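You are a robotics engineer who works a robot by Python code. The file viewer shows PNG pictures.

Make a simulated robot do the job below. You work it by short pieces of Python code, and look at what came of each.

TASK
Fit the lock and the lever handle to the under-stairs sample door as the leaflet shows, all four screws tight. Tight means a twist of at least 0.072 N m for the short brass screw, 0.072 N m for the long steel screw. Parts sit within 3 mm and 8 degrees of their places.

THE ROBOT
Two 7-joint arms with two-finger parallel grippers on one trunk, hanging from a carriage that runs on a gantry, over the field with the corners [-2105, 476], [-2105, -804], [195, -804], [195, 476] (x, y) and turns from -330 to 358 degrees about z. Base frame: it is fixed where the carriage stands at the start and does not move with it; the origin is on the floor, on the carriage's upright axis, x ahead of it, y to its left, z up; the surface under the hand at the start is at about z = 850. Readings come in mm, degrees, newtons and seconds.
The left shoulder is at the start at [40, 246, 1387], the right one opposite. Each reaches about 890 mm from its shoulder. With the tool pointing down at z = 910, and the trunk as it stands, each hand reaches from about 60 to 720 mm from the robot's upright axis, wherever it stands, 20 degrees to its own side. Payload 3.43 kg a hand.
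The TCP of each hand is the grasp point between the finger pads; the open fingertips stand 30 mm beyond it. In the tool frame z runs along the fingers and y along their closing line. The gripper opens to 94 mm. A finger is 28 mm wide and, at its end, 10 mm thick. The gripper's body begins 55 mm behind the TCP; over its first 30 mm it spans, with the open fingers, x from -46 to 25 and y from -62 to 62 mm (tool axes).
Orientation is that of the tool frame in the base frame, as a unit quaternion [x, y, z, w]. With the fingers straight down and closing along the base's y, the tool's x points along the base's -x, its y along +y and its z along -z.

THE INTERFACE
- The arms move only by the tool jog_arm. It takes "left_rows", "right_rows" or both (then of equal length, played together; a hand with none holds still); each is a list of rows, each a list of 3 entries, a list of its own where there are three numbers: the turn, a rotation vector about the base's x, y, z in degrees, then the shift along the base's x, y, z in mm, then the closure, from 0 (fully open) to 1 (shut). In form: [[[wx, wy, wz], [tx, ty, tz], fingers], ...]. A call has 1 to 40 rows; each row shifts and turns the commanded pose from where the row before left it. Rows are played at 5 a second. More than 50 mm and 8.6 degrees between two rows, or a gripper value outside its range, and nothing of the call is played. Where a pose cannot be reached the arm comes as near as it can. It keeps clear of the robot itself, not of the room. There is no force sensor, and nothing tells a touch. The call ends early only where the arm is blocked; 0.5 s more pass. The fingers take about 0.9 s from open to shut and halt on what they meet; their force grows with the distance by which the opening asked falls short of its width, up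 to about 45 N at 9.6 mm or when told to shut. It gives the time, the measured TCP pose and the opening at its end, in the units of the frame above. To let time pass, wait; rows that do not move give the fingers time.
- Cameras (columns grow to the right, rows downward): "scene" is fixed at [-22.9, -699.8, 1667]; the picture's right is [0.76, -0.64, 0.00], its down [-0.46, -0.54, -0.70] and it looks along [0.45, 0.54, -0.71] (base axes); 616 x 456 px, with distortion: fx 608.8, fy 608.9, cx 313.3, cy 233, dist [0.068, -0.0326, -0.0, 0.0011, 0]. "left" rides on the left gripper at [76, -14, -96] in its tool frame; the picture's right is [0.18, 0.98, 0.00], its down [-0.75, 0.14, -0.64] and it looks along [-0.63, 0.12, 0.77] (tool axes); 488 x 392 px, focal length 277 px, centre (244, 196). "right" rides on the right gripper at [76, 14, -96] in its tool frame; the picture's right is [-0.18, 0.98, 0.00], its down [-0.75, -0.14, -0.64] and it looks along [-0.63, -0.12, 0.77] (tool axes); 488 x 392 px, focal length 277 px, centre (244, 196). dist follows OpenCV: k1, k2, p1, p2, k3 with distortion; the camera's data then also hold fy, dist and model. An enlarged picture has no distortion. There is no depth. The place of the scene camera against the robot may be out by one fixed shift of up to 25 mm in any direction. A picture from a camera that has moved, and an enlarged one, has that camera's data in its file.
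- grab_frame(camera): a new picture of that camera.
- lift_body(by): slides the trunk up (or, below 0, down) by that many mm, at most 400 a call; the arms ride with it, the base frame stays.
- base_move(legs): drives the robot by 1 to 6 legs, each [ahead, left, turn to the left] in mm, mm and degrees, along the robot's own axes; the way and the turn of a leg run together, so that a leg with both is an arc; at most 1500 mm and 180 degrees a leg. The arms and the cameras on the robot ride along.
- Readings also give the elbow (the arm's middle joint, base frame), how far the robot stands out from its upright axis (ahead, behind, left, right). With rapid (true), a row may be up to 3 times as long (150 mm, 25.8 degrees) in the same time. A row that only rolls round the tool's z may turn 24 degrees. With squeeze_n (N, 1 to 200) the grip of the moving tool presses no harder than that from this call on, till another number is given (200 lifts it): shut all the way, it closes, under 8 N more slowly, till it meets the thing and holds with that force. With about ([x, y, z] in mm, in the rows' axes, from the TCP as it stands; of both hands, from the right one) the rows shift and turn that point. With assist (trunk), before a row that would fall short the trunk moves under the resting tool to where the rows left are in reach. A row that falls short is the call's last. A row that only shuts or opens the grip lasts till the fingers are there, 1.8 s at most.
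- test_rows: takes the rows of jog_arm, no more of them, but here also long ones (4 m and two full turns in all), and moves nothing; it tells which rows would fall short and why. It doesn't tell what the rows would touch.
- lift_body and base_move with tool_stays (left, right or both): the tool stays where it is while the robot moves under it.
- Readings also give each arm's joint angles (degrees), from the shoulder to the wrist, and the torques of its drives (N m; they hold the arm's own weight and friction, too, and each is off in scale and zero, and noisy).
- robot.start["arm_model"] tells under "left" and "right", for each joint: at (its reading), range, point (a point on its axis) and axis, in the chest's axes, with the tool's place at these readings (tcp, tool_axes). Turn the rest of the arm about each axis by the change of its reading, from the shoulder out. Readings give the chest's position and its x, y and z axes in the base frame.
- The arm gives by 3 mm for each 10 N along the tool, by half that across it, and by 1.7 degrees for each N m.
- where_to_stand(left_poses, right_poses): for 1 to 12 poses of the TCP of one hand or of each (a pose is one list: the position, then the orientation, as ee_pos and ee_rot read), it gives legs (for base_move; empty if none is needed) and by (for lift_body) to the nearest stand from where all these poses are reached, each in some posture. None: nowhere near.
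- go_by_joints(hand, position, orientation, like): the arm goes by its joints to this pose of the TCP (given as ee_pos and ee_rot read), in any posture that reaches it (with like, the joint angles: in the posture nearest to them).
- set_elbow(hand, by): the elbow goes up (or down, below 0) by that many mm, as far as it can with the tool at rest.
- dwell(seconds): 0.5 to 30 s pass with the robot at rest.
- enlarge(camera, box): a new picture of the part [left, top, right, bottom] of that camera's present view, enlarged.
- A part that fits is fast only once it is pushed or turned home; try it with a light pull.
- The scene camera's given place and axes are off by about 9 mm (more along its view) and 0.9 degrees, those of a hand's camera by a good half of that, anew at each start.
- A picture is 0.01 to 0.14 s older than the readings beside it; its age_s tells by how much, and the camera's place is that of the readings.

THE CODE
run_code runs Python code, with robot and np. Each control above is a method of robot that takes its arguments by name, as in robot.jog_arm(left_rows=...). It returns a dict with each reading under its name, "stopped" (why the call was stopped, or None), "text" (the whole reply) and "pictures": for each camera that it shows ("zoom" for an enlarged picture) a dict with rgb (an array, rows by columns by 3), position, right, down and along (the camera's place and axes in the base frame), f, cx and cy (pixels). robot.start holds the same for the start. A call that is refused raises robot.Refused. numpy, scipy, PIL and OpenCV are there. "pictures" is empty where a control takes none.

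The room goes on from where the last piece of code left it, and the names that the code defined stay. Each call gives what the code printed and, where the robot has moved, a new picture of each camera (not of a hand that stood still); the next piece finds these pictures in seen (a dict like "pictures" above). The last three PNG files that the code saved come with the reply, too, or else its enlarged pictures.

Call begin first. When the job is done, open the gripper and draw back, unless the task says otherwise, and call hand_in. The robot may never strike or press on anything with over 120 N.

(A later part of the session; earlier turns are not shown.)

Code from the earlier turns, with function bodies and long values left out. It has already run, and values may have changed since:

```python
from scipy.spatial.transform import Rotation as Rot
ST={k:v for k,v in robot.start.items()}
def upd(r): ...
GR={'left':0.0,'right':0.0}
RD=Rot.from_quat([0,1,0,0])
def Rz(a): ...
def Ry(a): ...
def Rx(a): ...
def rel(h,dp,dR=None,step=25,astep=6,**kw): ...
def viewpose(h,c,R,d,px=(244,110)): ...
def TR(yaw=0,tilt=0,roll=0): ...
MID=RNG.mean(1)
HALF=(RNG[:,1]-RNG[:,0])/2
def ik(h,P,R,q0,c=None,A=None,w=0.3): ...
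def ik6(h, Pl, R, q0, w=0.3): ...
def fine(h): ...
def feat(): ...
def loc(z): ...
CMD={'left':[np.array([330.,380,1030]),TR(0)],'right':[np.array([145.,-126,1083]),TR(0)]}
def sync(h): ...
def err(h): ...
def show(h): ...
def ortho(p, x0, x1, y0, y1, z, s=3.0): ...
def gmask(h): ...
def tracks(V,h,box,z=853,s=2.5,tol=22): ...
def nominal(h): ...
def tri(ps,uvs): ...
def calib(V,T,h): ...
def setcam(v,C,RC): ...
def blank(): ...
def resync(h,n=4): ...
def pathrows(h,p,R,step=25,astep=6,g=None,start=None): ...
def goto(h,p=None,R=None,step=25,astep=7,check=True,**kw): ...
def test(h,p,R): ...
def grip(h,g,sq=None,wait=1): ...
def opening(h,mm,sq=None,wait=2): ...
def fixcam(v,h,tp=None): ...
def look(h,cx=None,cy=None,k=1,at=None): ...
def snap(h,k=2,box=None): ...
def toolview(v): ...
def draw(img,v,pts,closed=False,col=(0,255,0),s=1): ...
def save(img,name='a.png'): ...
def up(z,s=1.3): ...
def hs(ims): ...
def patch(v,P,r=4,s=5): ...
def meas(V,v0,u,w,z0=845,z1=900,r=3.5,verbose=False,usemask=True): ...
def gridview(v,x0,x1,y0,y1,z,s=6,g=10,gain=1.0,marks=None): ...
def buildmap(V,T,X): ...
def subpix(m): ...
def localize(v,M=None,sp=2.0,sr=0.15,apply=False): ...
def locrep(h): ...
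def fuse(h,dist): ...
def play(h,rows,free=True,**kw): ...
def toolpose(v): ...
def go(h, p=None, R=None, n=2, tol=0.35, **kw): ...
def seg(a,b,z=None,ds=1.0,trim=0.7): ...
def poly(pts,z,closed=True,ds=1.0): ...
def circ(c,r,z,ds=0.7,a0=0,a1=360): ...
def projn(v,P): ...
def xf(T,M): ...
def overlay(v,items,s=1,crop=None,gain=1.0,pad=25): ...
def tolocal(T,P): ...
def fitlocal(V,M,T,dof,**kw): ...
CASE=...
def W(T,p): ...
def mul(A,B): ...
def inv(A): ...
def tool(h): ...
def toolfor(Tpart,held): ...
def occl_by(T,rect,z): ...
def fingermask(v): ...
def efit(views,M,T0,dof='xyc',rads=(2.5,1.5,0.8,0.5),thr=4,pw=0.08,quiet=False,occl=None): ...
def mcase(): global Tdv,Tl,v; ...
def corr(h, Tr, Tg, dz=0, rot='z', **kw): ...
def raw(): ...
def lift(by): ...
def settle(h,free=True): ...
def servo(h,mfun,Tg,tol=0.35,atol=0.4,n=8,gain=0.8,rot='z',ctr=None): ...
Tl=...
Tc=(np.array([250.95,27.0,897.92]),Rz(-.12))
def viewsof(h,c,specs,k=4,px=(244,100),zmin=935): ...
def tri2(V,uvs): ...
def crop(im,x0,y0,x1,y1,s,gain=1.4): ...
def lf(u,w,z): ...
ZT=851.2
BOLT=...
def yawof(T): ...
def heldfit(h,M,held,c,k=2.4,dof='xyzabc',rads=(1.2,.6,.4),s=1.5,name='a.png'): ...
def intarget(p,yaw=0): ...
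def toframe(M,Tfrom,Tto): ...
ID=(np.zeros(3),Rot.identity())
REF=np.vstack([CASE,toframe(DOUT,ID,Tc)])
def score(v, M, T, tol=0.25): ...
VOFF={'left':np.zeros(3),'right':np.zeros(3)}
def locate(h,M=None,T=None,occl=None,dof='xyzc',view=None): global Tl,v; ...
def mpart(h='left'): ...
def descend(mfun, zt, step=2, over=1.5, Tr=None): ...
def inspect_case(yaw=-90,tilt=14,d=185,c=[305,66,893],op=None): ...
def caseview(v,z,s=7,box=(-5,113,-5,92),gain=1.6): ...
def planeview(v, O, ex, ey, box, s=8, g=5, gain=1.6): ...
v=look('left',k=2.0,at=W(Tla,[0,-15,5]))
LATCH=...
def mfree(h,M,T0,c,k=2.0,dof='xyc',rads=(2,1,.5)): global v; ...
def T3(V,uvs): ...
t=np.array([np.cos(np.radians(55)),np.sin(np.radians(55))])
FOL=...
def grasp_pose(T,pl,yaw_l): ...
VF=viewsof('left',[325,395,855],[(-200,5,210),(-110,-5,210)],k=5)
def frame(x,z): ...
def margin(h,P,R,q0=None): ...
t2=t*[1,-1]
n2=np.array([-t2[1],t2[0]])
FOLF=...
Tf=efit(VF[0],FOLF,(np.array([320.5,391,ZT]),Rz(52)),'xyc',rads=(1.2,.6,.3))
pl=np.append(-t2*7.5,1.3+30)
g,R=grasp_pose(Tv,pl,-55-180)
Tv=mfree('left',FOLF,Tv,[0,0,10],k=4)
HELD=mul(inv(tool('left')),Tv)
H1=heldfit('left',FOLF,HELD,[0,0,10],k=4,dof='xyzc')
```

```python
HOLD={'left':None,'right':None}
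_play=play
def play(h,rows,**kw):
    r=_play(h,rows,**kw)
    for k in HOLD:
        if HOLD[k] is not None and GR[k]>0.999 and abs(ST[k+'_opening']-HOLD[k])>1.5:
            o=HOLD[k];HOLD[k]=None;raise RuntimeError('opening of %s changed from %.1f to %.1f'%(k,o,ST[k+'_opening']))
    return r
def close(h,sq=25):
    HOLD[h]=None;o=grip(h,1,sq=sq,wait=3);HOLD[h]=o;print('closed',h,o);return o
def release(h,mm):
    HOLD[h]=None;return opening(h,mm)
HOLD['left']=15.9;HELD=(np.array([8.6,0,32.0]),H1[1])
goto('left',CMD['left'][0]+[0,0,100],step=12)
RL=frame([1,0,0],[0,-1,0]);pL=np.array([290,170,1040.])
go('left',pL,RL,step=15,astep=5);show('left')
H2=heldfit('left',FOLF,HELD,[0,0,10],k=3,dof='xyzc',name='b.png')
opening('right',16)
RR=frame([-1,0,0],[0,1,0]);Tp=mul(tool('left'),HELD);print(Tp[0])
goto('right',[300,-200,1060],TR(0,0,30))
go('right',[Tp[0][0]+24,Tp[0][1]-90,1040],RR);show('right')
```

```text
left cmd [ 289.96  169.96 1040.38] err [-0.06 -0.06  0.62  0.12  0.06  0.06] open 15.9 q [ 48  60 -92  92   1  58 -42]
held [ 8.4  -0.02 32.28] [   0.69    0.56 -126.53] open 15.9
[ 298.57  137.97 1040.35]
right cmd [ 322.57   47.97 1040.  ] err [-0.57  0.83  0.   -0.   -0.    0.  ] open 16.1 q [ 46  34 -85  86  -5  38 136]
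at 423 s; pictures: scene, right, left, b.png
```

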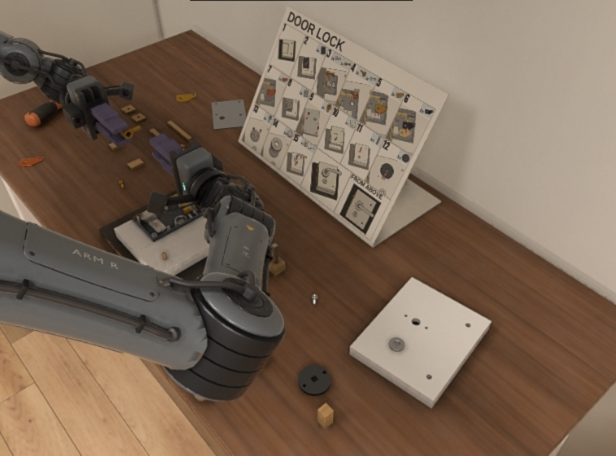

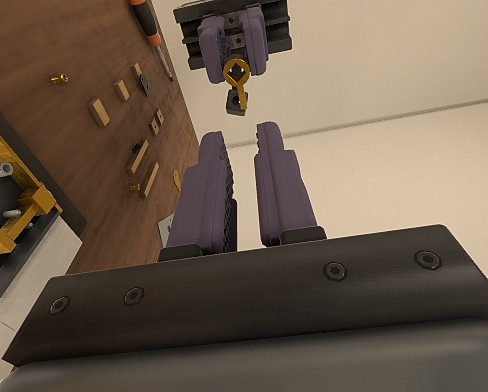

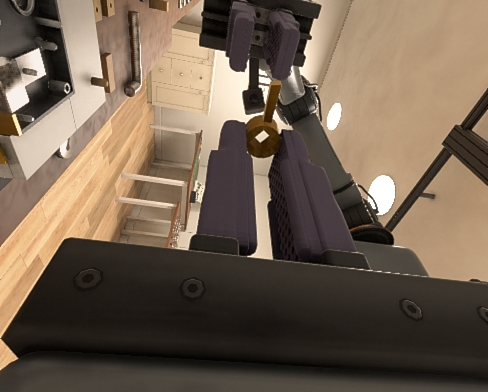

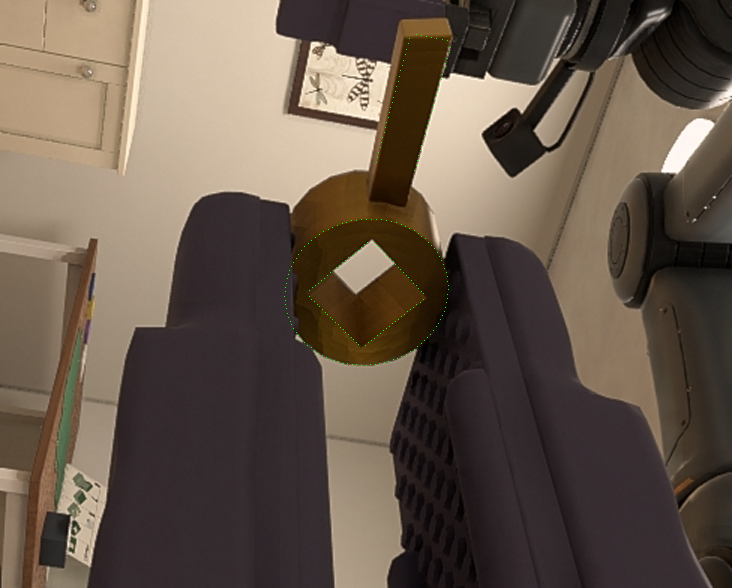

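```python
HELD=H2=(np.array([8.5,0,32.1]),H2[1])
Tup=mul(mul(tool('left'),HELD),(np.array([0,0,10.6]),Rx(180)))
GRP=(np.append(t*24,33.),TR(55))   # right tool in the follower's upright frame
p,R=mul(Tup,GRP);print(p,(R*RR.inv()).as_rotvec(degrees=True))
back=R.apply([0,0,-1])
go('right',p+back*18,R,step=10);settle('right')
Tv=mfree('right',FOL,Tup,[5,7,10],k=4,dof='xzb',rads=(3,1.5,.7,.4));print(Tv[0]-Tup[0],(Tv[1]*Tup[1].inv()).as_rotvec(degrees=True))
Tv2=efit(v,FOL,Tv,'xyzb',rads=(.7,.4));print(Tv2[0]-Tup[0])
save(overlay(v,[(FOL,Tv2)],1.5),'a.png');save(look('left',k=2.5,at=Tup[0])['rgb'],'b.png')
```

```text
[ 322.12  115.1  1040.98] [-0.01 -1.51 -0.87]
[1.34 0.   0.35] [ 0.   -0.07 -0.  ]
  fit [ 299.5   147.3  1040.78] rot [90.01 53.47 -0.86] n 244 / 247 in0.2: 0.92
[ 0.86 -1.16  0.43]
at 425 s; pictures: scene, right, a.png, b.png
```

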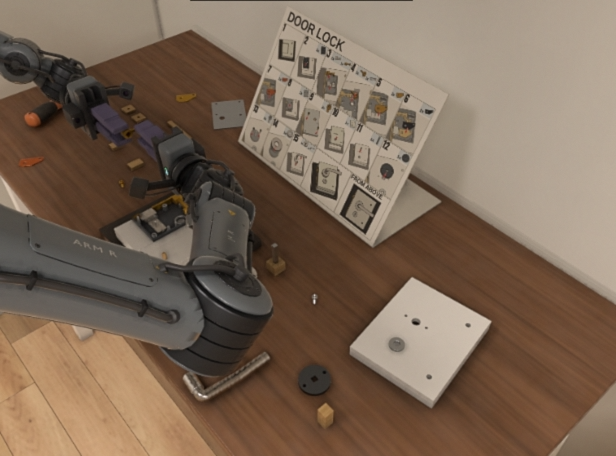

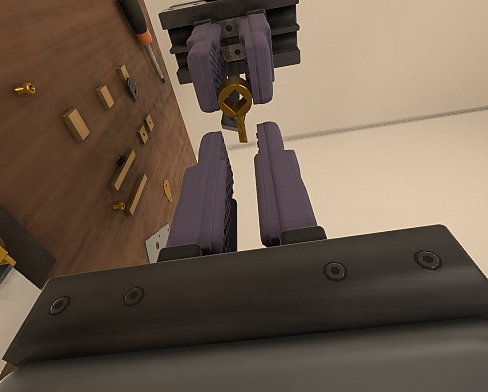

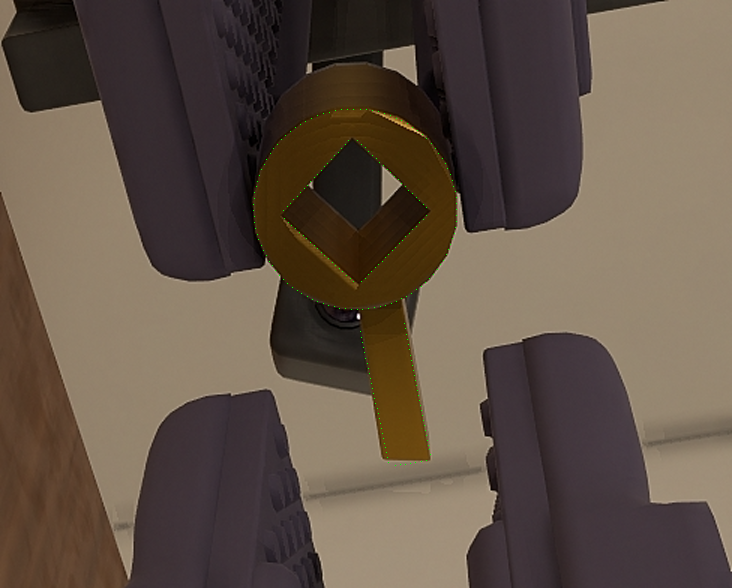

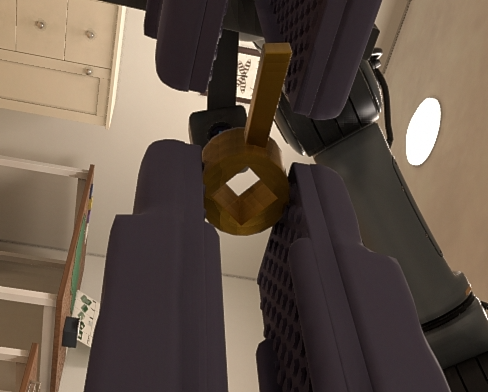

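```python
Tv=((Tv[0]+Tv2[0])/2,Tv2[1]);p,R=mul(Tv,GRP)
go('right',p,R,step=5);settle('right');show('right')
Tv=mfree('right',FOL,Tv,[5,7,10],k=4,dof='xyzb',rads=(1.5,.7,.4));L=mul(inv(Tv),tool('right'));print(L[0],GRP[0]);save(overlay(v,[(FOL,Tv)],1.5),'a.png')
if np.linalg.norm(L[0]-GRP[0])<1.6:
    close('right',30)
    if 2<ST['right_opening']<5:
        release('left',30);rel('left',[0,40,0],step=10)
        HR=heldfit('right',FOL,inv(GRP),[5,7,10],k=4,dof='xyzb',rads=(2,1,.5,.3),name='b.png')
```

```text
right cmd [ 323.01  114.62 1040.98] err [-0.41  0.18 -0.78 -0.12 -0.07  0.04] open 16.1 q [ 47  25 -87  82  -2  32 136]
[14.26 18.75 32.34] [13.77 19.66 33.  ]
closed right 3.1
held [23.51 -0.67 32.33] [  0.02   0.04 -52.  ] open 3.1
at 432 s; pictures: scene, right, left, a.png, b.png
```

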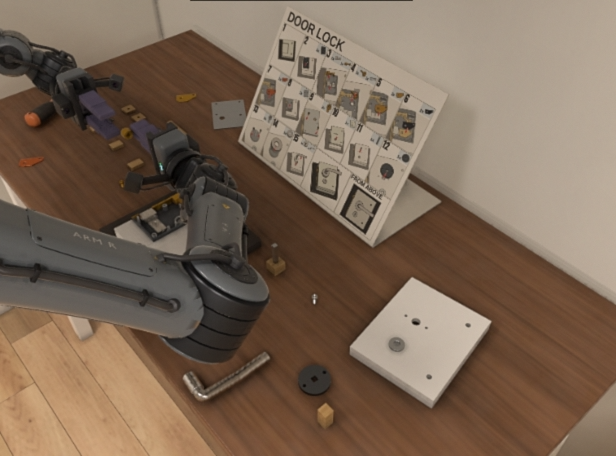

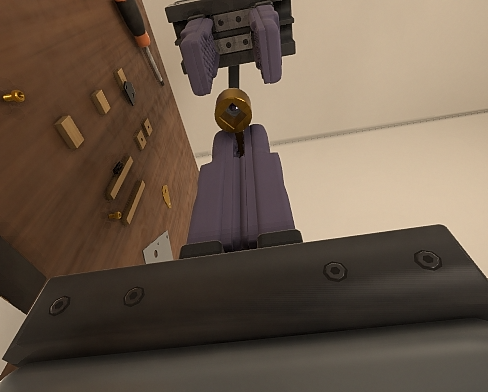

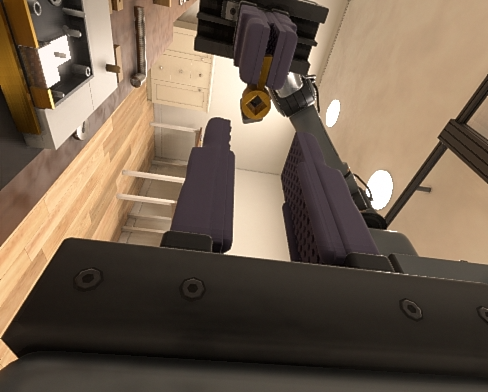

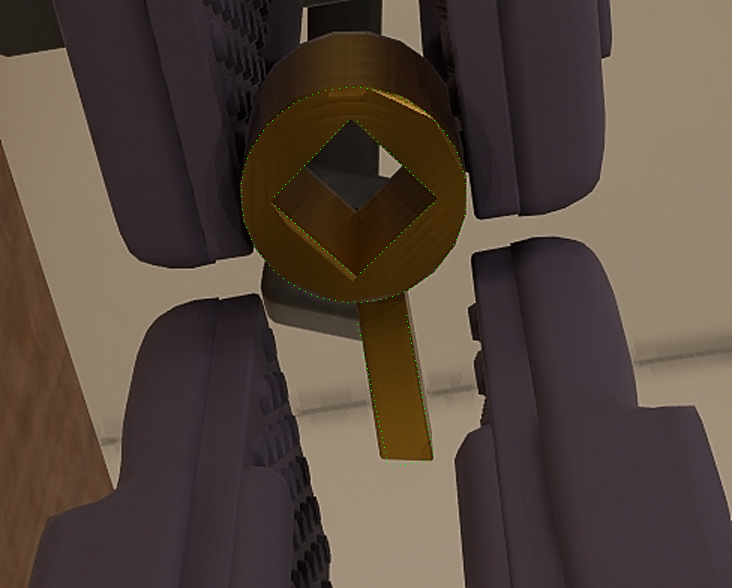

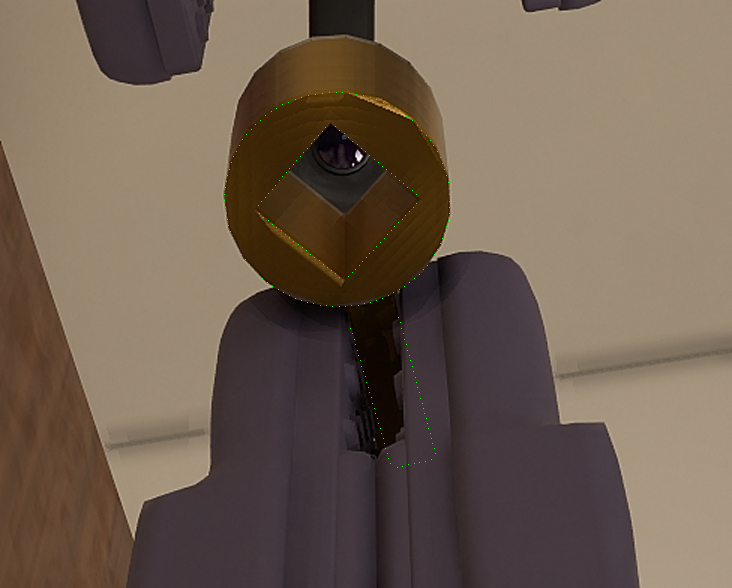

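```python
HELD=HR
goto('left',[290,330,1060],step=20);goto('left',[300,380,1020],TR(-180))
Tg=intarget([67.7,20.5,-11],40);p,R=toolfor(Tg,HELD);print(p,(R*RD.inv()).as_rotvec(degrees=True))
goto('right',p+[0,0,90],R,step=15,astep=5);go('right',p+[0,0,18],R,step=10);settle('right');show('right')
mr=lambda:mpart('right')
Tr=servo('right',mr,Tg,atol=1.5,gain=.6,tol=.4)
T2=efit(v,FOL,Tr,'xyc',rads=(1,.5));print(T2[0]-Tr[0])
save(overlay(v,[(REF,Tc),(FOL,Tr)])[:540])
```

```text
[317.22  70.83 919.25] [-0.03 -0.04 91.88]
right cmd [317.33  70.18 937.31] err [ 0.17 -1.08  0.09 -0.   -0.09  0.05] open 3.1 q [  84  -10 -124   70  -57    6   82]
part in case [67.11 19.57  6.63] [-0.02 -0.02 39.76] vis-cmd [-0.62 -0.27 -0.42] sc 4.60
part in case [67.71 18.43  6.53] [-0.01 -0.04 39.86] vis-cmd [-0.38 -1.32 -0.03] sc 6.14
part in case [67.37 20.56  6.84] [ 0.01 -0.05 39.86] vis-cmd [-0.84 -1.17  0.41] sc 6.18
  fit [318.45  47.47 904.76] rot [ 0.01 -0.05 40.13] n 148 / 247 in0.2: 0.81
[0.09 0.04 0.  ]
at 450 s; pictures: scene, right, left, a.png
```

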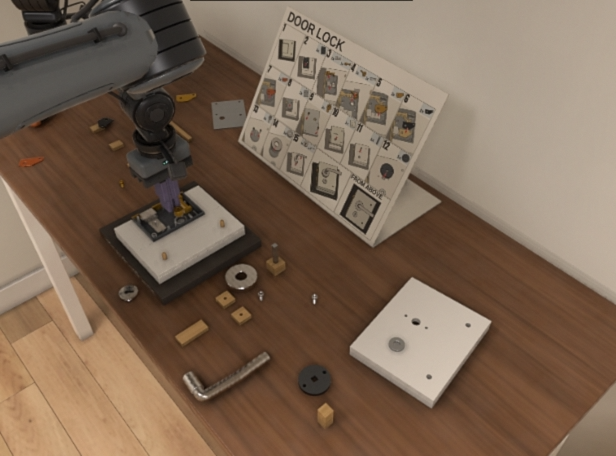

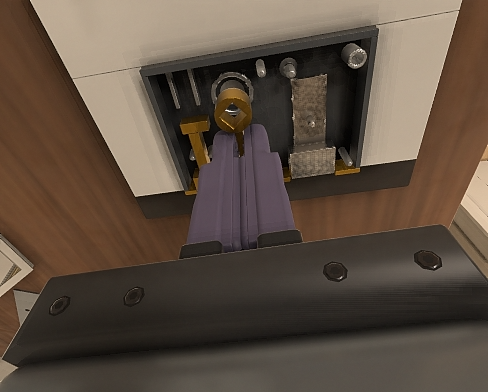

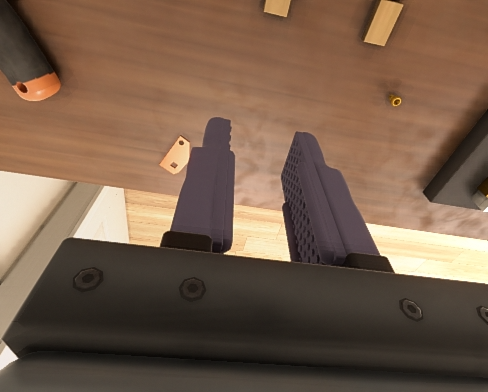

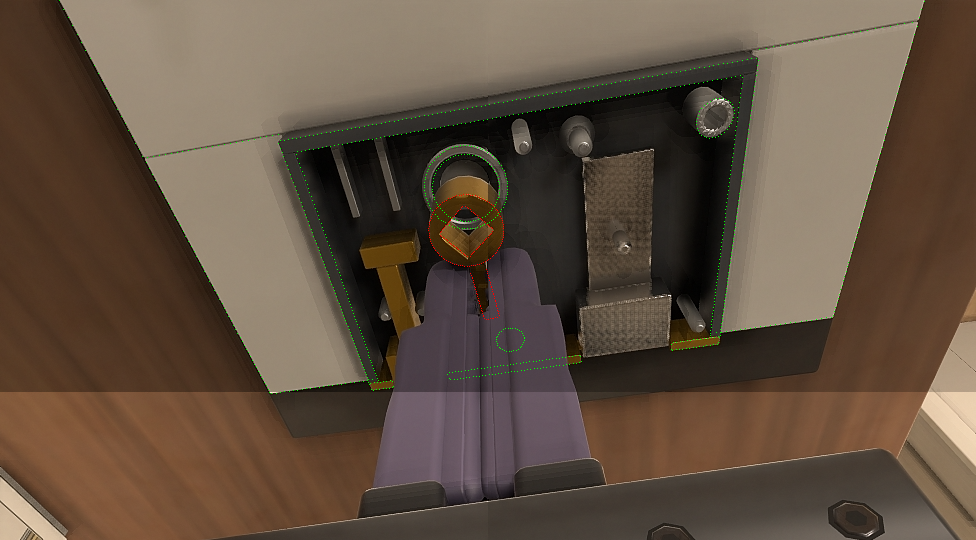

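```python
def locate(h,M=None,T=None,occl=None,dof='xyzc',view=None,good=5.4):
    global v,Tl
    M=REF if M is None else M;T=Tc if T is None else T
    v=snap(h) if view is None else view
    best=None
    starts=[(VOFF[h],(1.2,.7,.4)),(np.zeros(3),(2.5,1.5,.8,.4))]+[(np.array(s,float),(1.5,.8,.4)) for s in [(1.5,0,0),(-1.5,0,0),(0,1.5,0),(0,-1.5,0),(0,0,1.5),(0,0,-1.5),(-1.5,-1.5,0),(1.5,1.5,0),(1.5,-1.5,0),(-1.5,1.5,0)]]
    for i,(st,rads) in enumerate(starts):
        if i>=2 and best[0]>good: break
        Ti=efit(v,M,(T[0]-st,T[1]),dof,quiet=True,occl=occl,rads=rads);s=score(v,M,Ti)
        if best is None or s>best[0]: best=(s,Ti)
    Tl=best[1];tp=mul(T,mul(inv(Tl),v['tool']));VOFF[h]=tp[0]-v['tool'][0];fixcam(v,h,tp);v['score']=best[0];return tp
lift(-6);Tr=mr();lift(-7.5);Tr=servo('right',mr,Tg,atol=1.5,gain=.6,tol=.25,n=10)
z=look('right',k=4,at=Tr[0]);fixcam(z,'right',v['tool']);save(overlay(z,[(REF,Tc),(FOL,Tr),(circ((0,0),8.45,0),Tr)],1.5),'a.png')
```

```text
part in case [68.35 20.26  1.46] [ 0.01 -0.05 39.85] vis-cmd [ 0.14 -1.48  1.03] sc 6.07
part in case [68.15 20.29 -6.62] [ 0.01 -0.05 39.87] vis-cmd [-0.07 -1.45  0.46] sc 6.04
part in case [67.7  20.26 -6.76] [-0.02 -0.06 39.86] vis-cmd [-0.37 -1.38  0.34] sc 5.99
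at 452 s; pictures: scene, right, left, a.png
```

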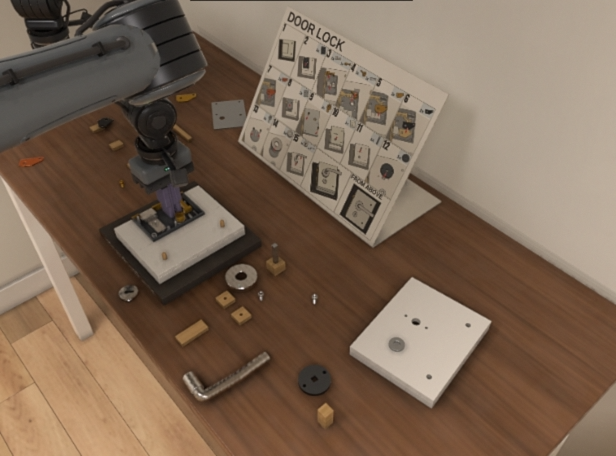

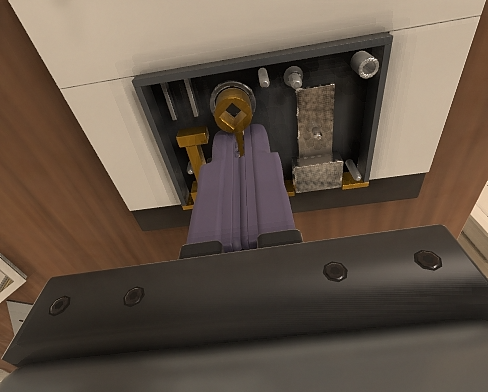

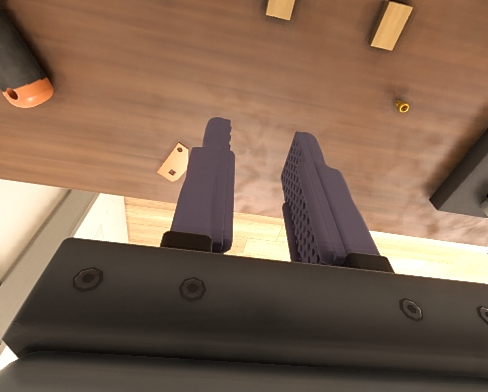

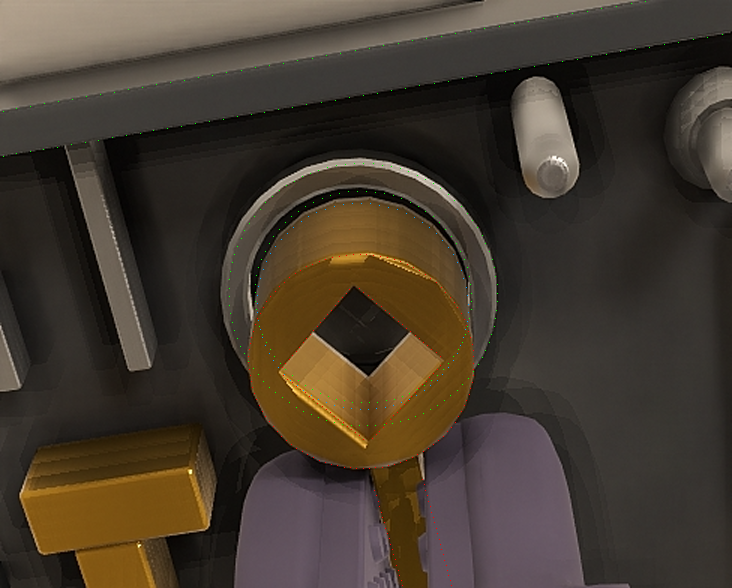

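```python
Tr=descend(mr,Tg[0][2],step=1.5,Tr=Tr)
z=look('right',k=4,at=Tr[0]);fixcam(z,'right',v['tool']);save(overlay(z,[(REF,Tc),(FOL,Tr),(circ((0,0),8.45,0),Tr)],1.5),'a.png')
```

```text
part in case [67.69 20.13 -7.87] [-0.02 -0.06 39.86] vis-cmd [-0.38 -1.52  0.73] sc 5.98
part in case [67.82 20.24 -9.89] [-0.02 -0.06 39.9 ] vis-cmd [-0.27 -1.41  0.22] sc 6.03
part in case [ 67.73  20.26 -10.91] [-0.02 -0.06 39.87] vis-cmd [-0.34 -1.38  0.31] sc 5.96
part in case [ 67.71  20.45 -11.06] [-0.02 -0.06 39.86] vis-cmd [-0.36 -1.2   1.16] sc 5.87
part in case [ 67.63  20.46 -11.07] [-0.02 -0.06 39.84] vis-cmd [-0.43 -1.18  2.15] sc 5.94
stopped, lag 1.5 above target -0.07
at 455 s; pictures: scene, right, left, a.png
```

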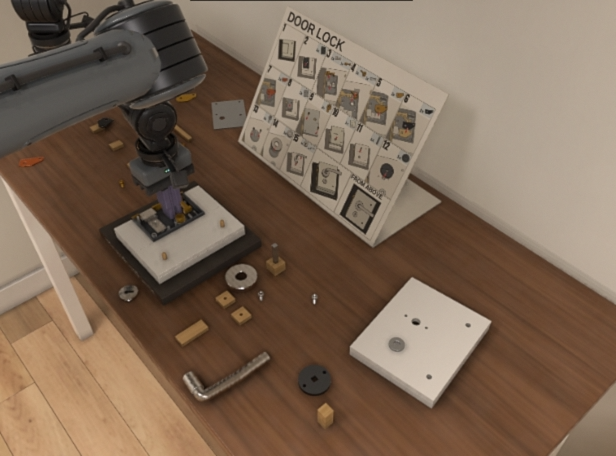

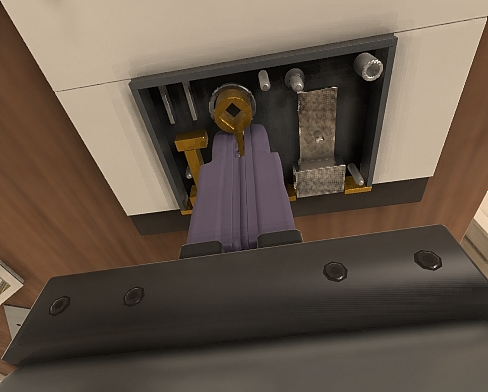

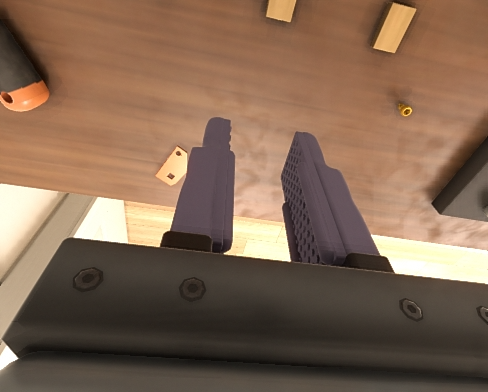

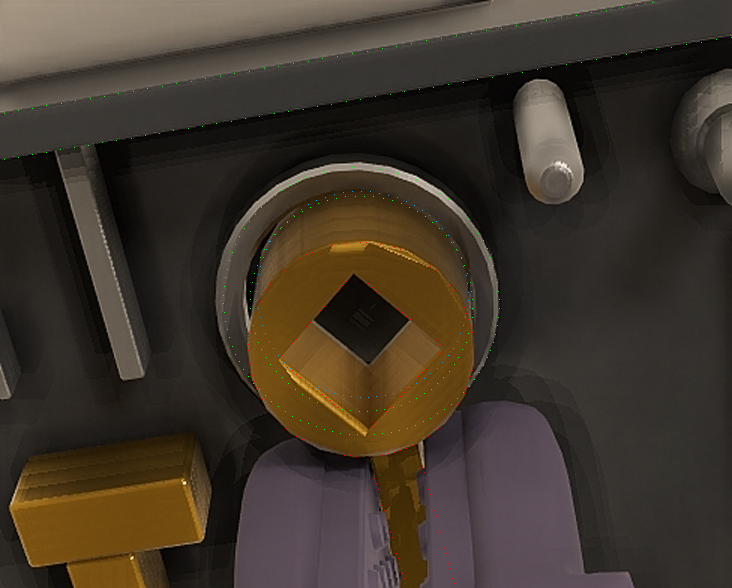

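```python
lift(1.8);release('right',7.5);lift(14);opening('right',21)
def cpose(u,w,z,yaw): return W(Tc,[u,w,z]),TR(yaw+yawof(Tc))
def d2(a): return np.array([np.cos(np.radians(a)),np.sin(np.radians(a))])
hub=np.array([67.7,20.5])
def tooltarget(h,p,R,tol=.4,n=8):
    global HELD
    HELD=ID;return servo(h,lambda:mpart(h),(p,R),tol=tol,atol=1,gain=.6,n=n)
def mtool(h):
    tp=locate(h);L=tolocal(Tc,tp[0]);print('tool in case',L,'tips z %.2f'%(L[2]-30),'yaw %.1f'%yawof((0,tp[1]*RD.inv())),'sc %.2f'%v['score']);return tp
def toolto(h,p,R,tol=.4,n=8):
    return servo(h,lambda:mtool(h),(p,R),tol=tol,atol=1,gain=.6,n=n)
p,R=cpose(*(hub+8.5*d2(100)),30+6.5,100);go('right',p-VOFF['right'],R);settle('right')
tp=toolto('right',p,R)
Tf=efit(v,FOL,intarget([67.7,20.5,-11.05],40),'xyc',rads=(1,.5));print(yawof(mul(inv(Tc),Tf)),tolocal(Tc,Tf[0]))
lift(-(tolocal(Tc,tp[0])[2]-30+1.5));tp=mtool('right');lift(-(tolocal(Tc,tp[0])[2]-30+2.8));tp=mtool('right')
save(v['rgb'][:540])
```

```text
tool in case [65.89 29.24 34.93] tips z 4.93 yaw 100.0 sc 5.87
  fit [319.03  47.04 886.87] rot [ 0.    0.   39.33] n 241 / 247 in0.2: 0.78
39.45483098552301 [ 68.04  20.18 -11.05]
tool in case [66.26 29.58 28.66] tips z -1.34 yaw 99.9 sc 5.77
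tool in case [66.24 29.51 27.27] tips z -2.73 yaw 99.9 sc 5.69
at 463 s; pictures: scene, right, left, a.png
```

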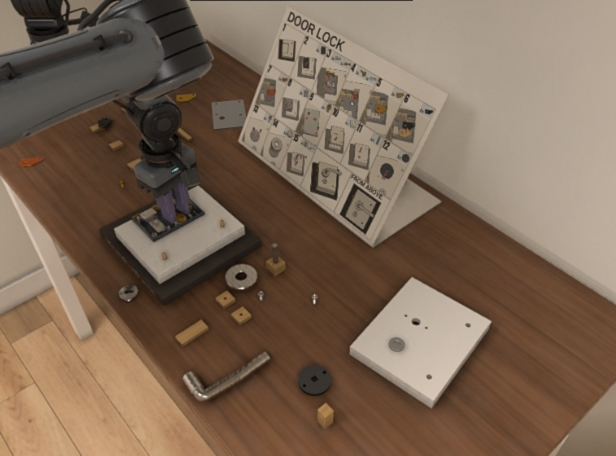

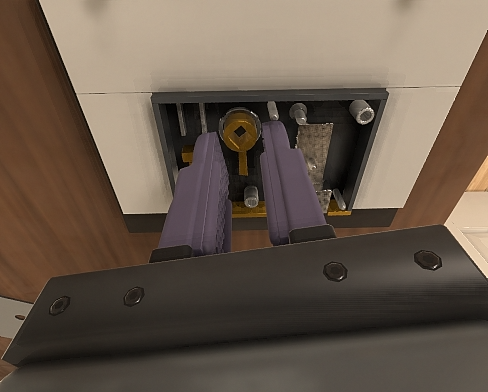

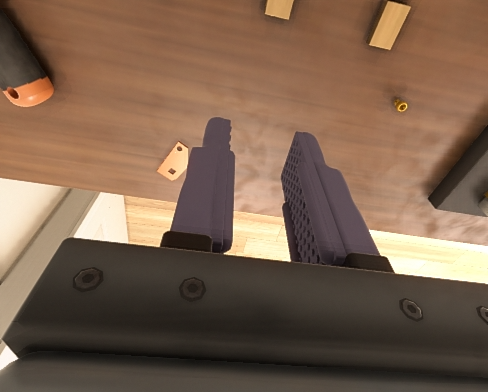

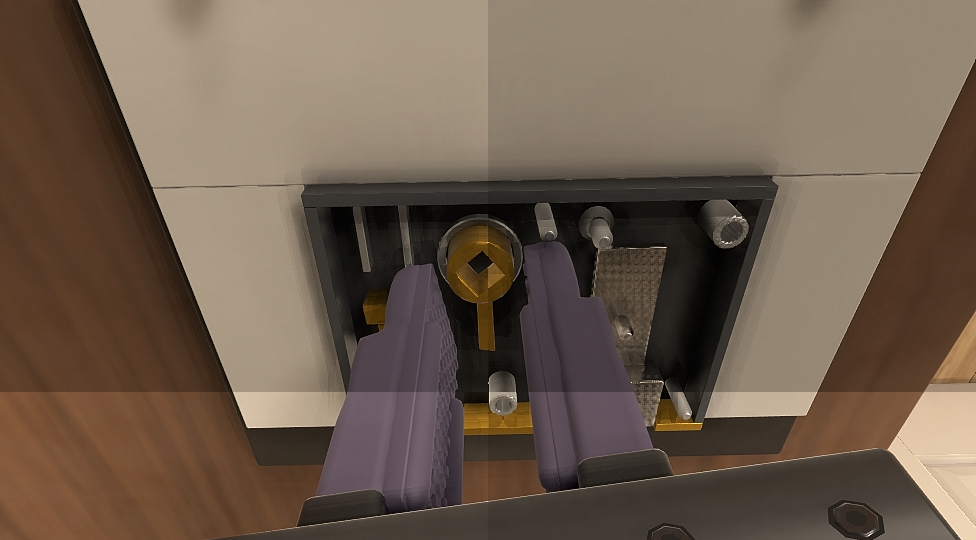

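```python
def rot_about(h,c,rv,n,shift=(0,0,0),**kw):
    p0=CMD[h][0].copy();c=np.array(c,float);rows=[];pp=p0
    for i in range(1,n+1):
        p=c+Rot.from_rotvec(np.array(rv)*i/n,degrees=True).apply(p0-c)+np.array(shift)*i/n
        rows.append([[float(a)/n for a in rv],[float(a) for a in p-pp],float(GR[h])]);pp=p
    return play(h,rows,**kw)
close('right',7)
def mfol(y0):
    tp=mtool('right');T=efit(v,FOL,intarget([67.7,20.5,-11.05],y0),'xyc',rads=(1.2,.6,.4),quiet=True);L=mul(inv(Tc),T);print('follower',L[0],yawof(L));return T,yawof(L)
T,y=mfol(39.5)
for i in range(2):
    rot_about('right',T[0]-VOFF['right'],[0,0,-y/(2-i)],6,free=False);settle('right',False);T,y=mfol(y-y/(2-i))
save(overlay(v,[(REF,Tc),(FOL,T)])[:540])
```

```text
closed right 16.5
tool in case [66.52 29.22 27.29] tips z -2.71 yaw 100.0 sc 5.85
follower [ 68.24  20.21 -11.05] 39.14686340001166
tool in case [69.15 29.2  27.29] tips z -2.71 yaw 80.5 sc 5.85
follower [ 67.77  20.13 -11.05] 19.64035809542787
tool in case [72.07 29.1  27.44] tips z -2.56 yaw 60.6 sc 5.70
follower [ 67.7   21.12 -11.05] -0.5332174043151819
at 468 s; pictures: scene, right, a.png
```

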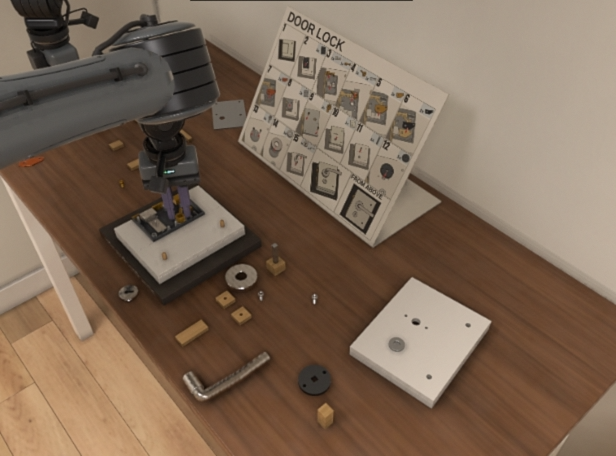

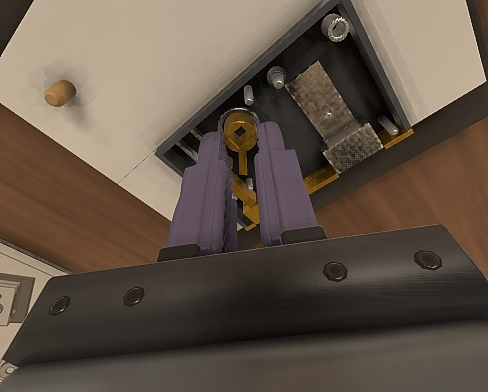

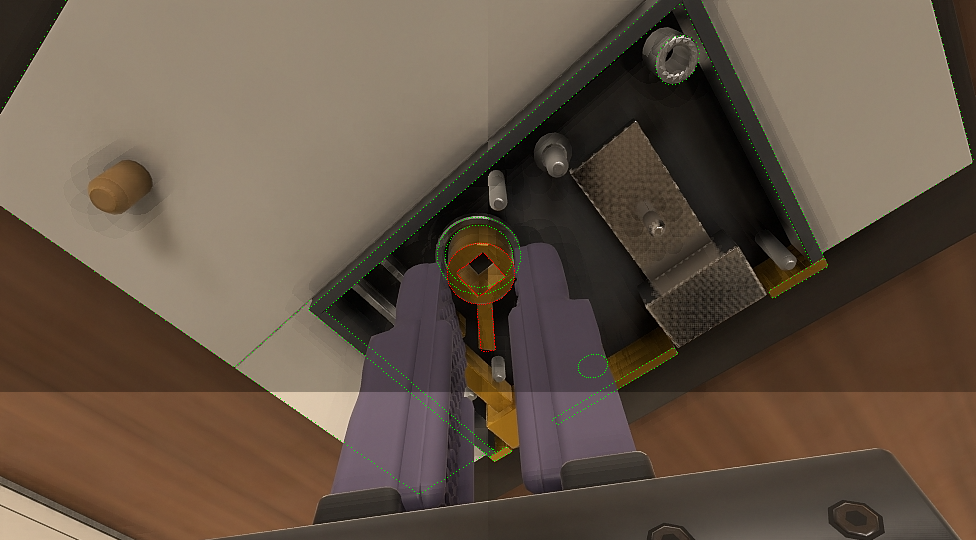

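```python
rel('right',[0,-.5,0],free=False);T,y=mfol(-.5)
release('right',20.5);lift(15);rel('right',[0,0,25]);opening('right',90)
R=TR(90,14);goto('right',viewpose('right',[305,66,893],R,185,(244,100)),R);settle('right');VOFF['right']*=0
T,y=mfol(0);Tcase=efit(v,CASE,Tc,'xyc');save(caseview(v,-3,6))
goto('right',[260,-330,1060],TR(90));print(ST['chest position'])
```

```text
tool in case [72.06 29.09 27.44] tips z -2.56 yaw 60.6 sc 5.77
follower [ 67.69  21.11 -11.05] -0.5884582043083914
tool in case [53.31 69.04 64.51] tips z 34.51 yaw 89.7 sc 6.03
follower [ 67.66  20.64 -11.05] -0.3940065440135531
  fit [250.98  27.01 897.92] rot [ 0.    0.   -0.14] n 822 / 881 in0.2: 0.73
[-129.2, 0.3, 1409.3]
at 480 s; pictures: scene, right, left, a.png
```

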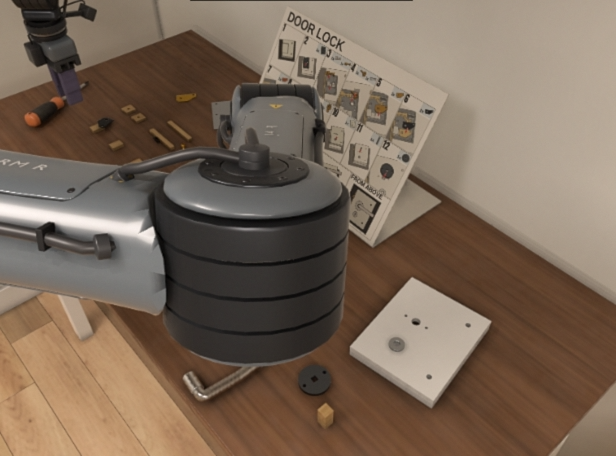

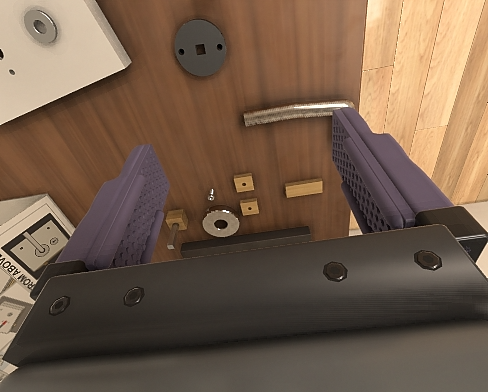

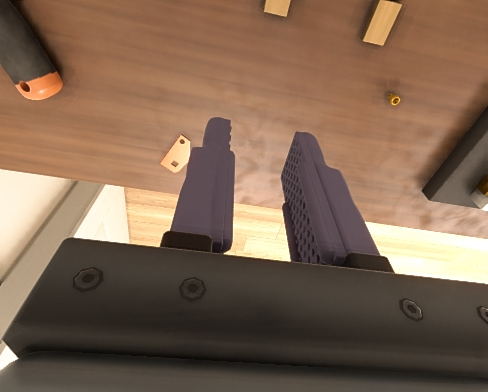

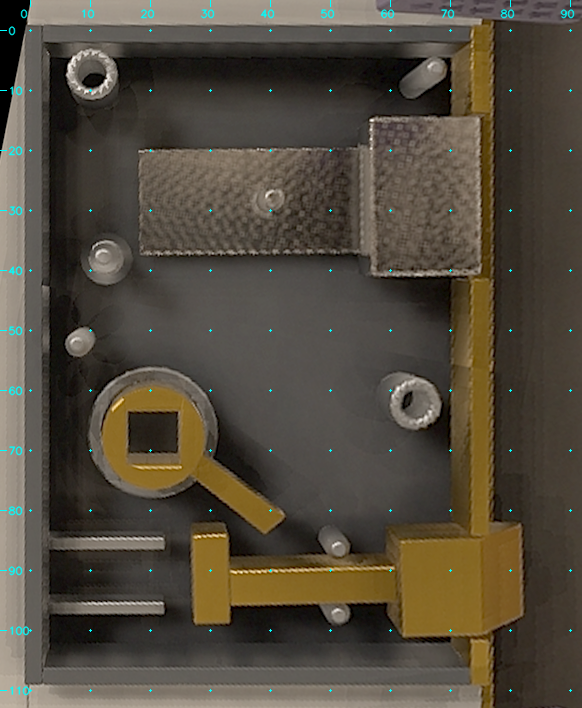

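```python
lift(-40)
VOFF['left']*=0
v=inspect_case(yaw=-90,op=94,d=190)
STUMP=circ((0,-34.1),1.75,10.3-0.9,.3)
def mbolts(yl=84.3,yb=74.3):
    locate('left')
    A=mul(inv(Tc),efit(v,LATCH,intarget([92,yl,-11]),'xyc',rads=(2,1,.5),quiet=True));B=mul(inv(Tc),efit(v,BOLT,intarget([27.6,yb,-11]),'xyc',rads=(1,.5),quiet=True))
    print(ST['time'],'latch',A[0],round(yawof(A),2),'bolt',B[0],round(yawof(B),2));return A,B
A,B=mbolts();upd(robot.dwell(seconds=30));A,B=mbolts()
save(overlay(v,[(REF,Tc),(LATCH,mul(Tc,A)),(BOLT,mul(Tc,B))],2,0,1.4)[:800,500:1500])
```

```text
487.0 latch [ 91.76  84.31 -11.  ] 1.42 bolt [ 27.49  74.37 -11.  ] 0.85
517.0 latch [ 91.77  84.31 -11.  ] 1.41 bolt [ 27.5   74.38 -11.  ] 0.85
at 517 s; pictures: scene, right, left, a.png
```

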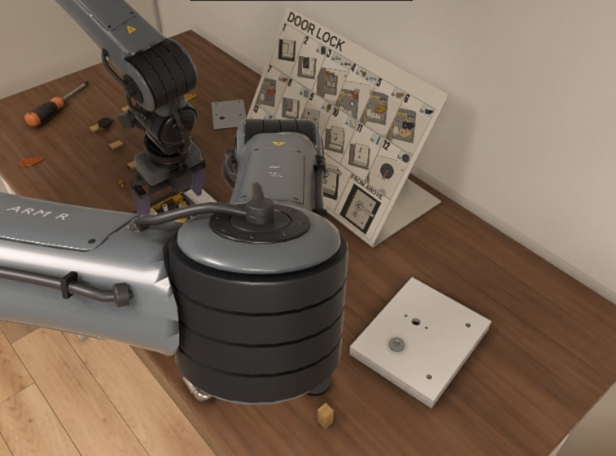

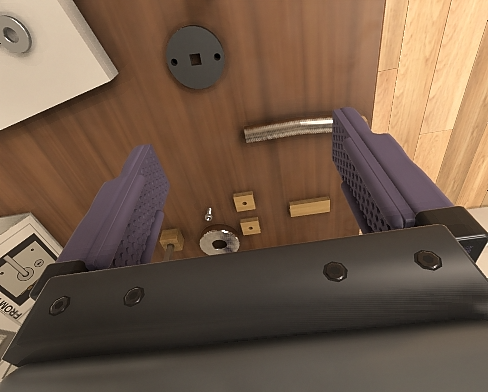

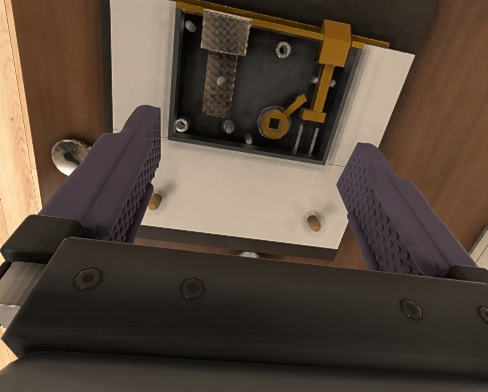

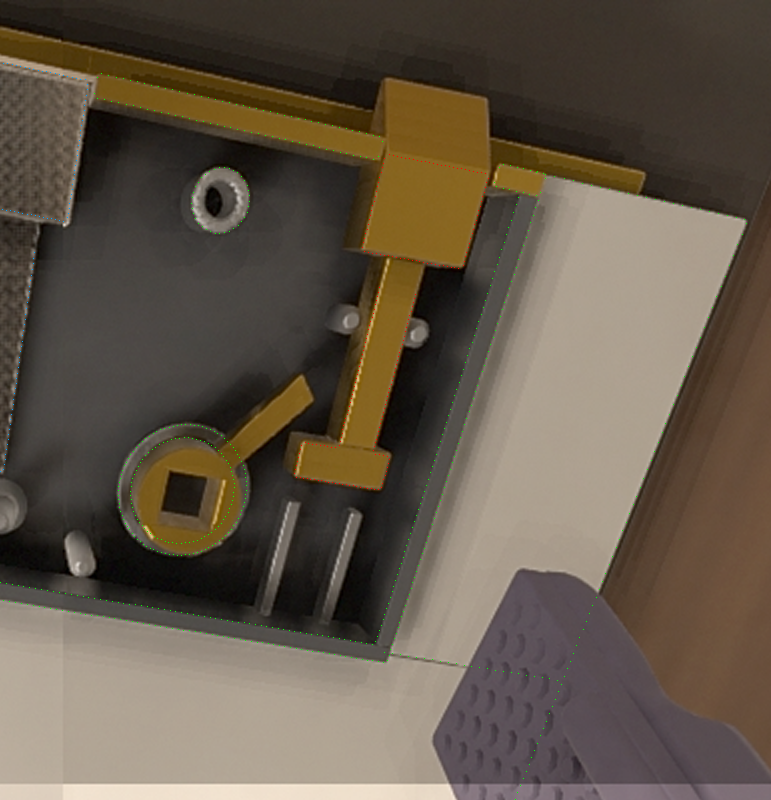

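```python
opening('left',24)
p,R=cpose(91.7,76.9+14,30+6,90);goto('left',p+[0,0,35],R);go('left',p,R);settle('left');VOFF['left']*=0
tp=toolto('left',p,R,tol=.35)
lift(-(tolocal(Tc,tp[0])[2]-30+4));tp=mtool('left');lift(-(tolocal(Tc,tp[0])[2]-30+9.6));tp=mtool('left')
def mlatch(y0):
    tp=mtool('left');A=mul(inv(Tc),efit(v,LATCH,intarget([92,y0,-11]),'xyc',rads=(2,1,.5),quiet=True));print('   latch',A[0],round(yawof(A),2),'open',ST['left_opening']);return A[0][1]
y=mlatch(84.3);close('left',15);y=mlatch(y)
rel('left',[0,87.4-y,0],step=1,free=False);settle('left',False);y=mlatch(87.4)
save(v['rgb'][:540])
```

```text
tool in case [91.01 90.26 34.87] tips z 4.87 yaw 89.8 sc 6.22
tool in case [90.99 90.32 34.83] tips z 4.83 yaw 89.8 sc 6.27
tool in case [91.6  91.12 34.73] tips z 4.73 yaw 89.8 sc 6.34
tool in case [91.93 90.64 25.98] tips z -4.02 yaw 89.7 sc 6.11
tool in case [92.56 90.52 20.95] tips z -9.05 yaw 89.8 sc 6.29
tool in case [92.56 90.52 20.96] tips z -9.04 yaw 89.8 sc 6.21
   latch [ 91.75  84.85 -11.  ] 1.09 open 24.2
closed left 15.2
tool in case [92.03 90.65 20.69] tips z -9.31 yaw 89.7 sc 6.33
   latch [ 91.95  84.92 -11.  ] 0.47 open 15.2
tool in case [92.16 93.08 20.6 ] tips z -9.40 yaw 89.7 sc 6.20
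   latch [ 92.11  87.33 -11.  ] 0.45 open 15.2
at 536 s; pictures: scene, right, left, a.png
```

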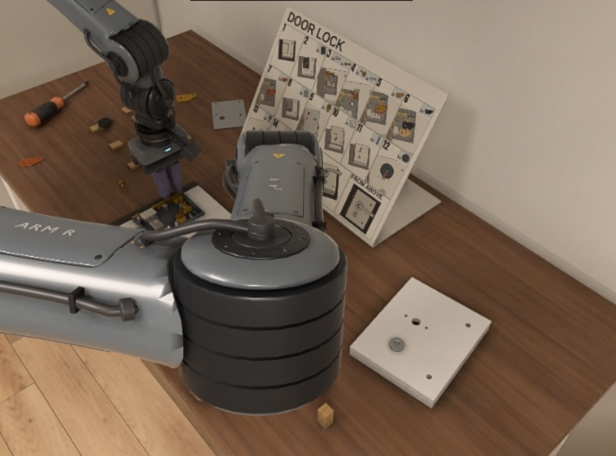

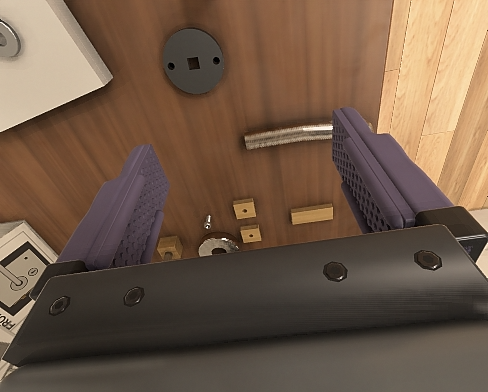

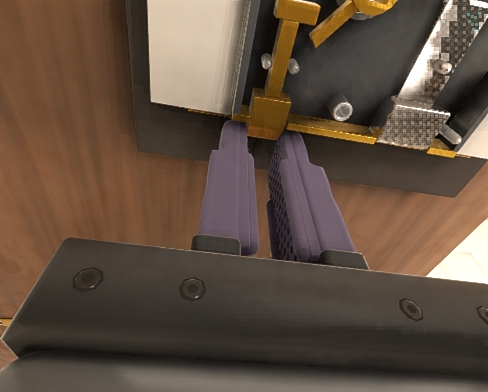

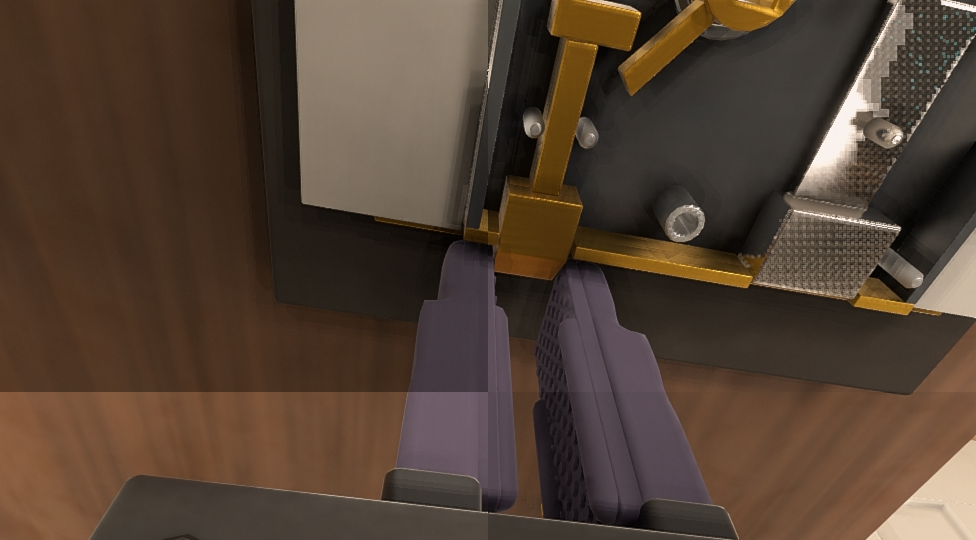

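```python
release('left',26);y=mlatch(y)
upd(robot.dwell(seconds=2));y=mlatch(y)
for d in [3,4,8,15]:
    lift(d);y=mlatch(y)
upd(robot.dwell(seconds=5));y=mlatch(y)
blank()
```

```text
tool in case [91.85 93.71 20.47] tips z -9.53 yaw 89.7 sc 6.13
   latch [ 92.17  87.36 -11.  ] 0.36 open 26.3
tool in case [91.84 93.62 20.47] tips z -9.53 yaw 89.7 sc 6.18
   latch [ 92.19  87.35 -11.  ] 0.32 open 26.3
tool in case [92.15 93.55 22.7 ] tips z -7.30 yaw 89.7 sc 6.27
   latch [ 92.13  87.36 -11.  ] 0.42 open 26.3
tool in case [91.67 93.69 26.26] tips z -3.74 yaw 89.7 sc 6.36
   latch [ 92.16  87.37 -11.  ] 0.34 open 26.3
tool in case [91.29 93.8  34.18] tips z 4.18 yaw 89.7 sc 6.50
   latch [ 92.17  87.36 -11.  ] 0.31 open 26.3
tool in case [91.88 93.79 49.87] tips z 19.87 yaw 89.7 sc 6.75
   latch [ 92.15  87.37 -11.  ] 0.39 open 26.3
tool in case [91.8  93.76 49.96] tips z 19.96 yaw 89.7 sc 6.74
   latch [ 92.16  87.38 -11.  ] 0.37 open 26.3
at 547 s; pictures: scene, right, left, z.png
```

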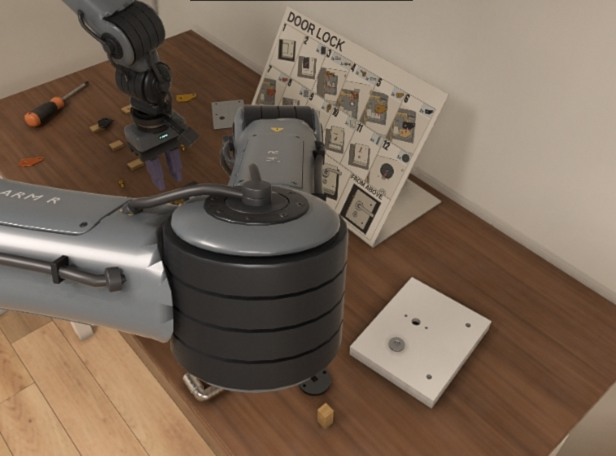

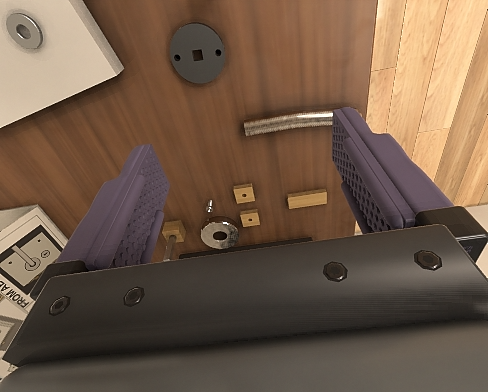

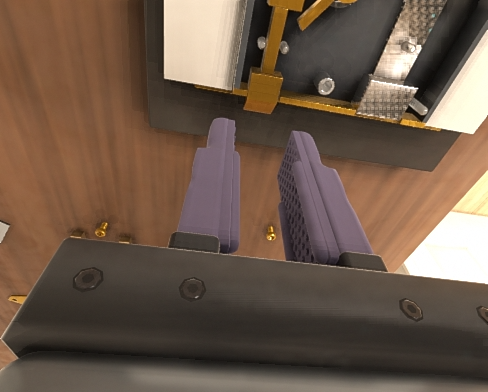

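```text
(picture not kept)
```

```python
def rise(h_=15):
    for d in [3,4,h_-7]: lift(d)
rel('left',[0,0,30]);opening('left',32)
goto('left',[400,300,960],TR(-120));goto('left',[422,332,930],TR(0));go('left',[422,332.2,896],TR(0));settle('left')
v=snap('left');r=localize(v,apply=True);print(r[0][0]-CMD['left'][0],r[1:])
z=look('left',k=4,at=[431,332,855]);fixcam(z,'left',r[0]);save(gridview(z,415,450,305,360,855.1,10,5,1.8))
```

```text
[ 0.32 -0.39 -0.5 ] (35, 27)
at 560 s; pictures: scene, left, a.png
```

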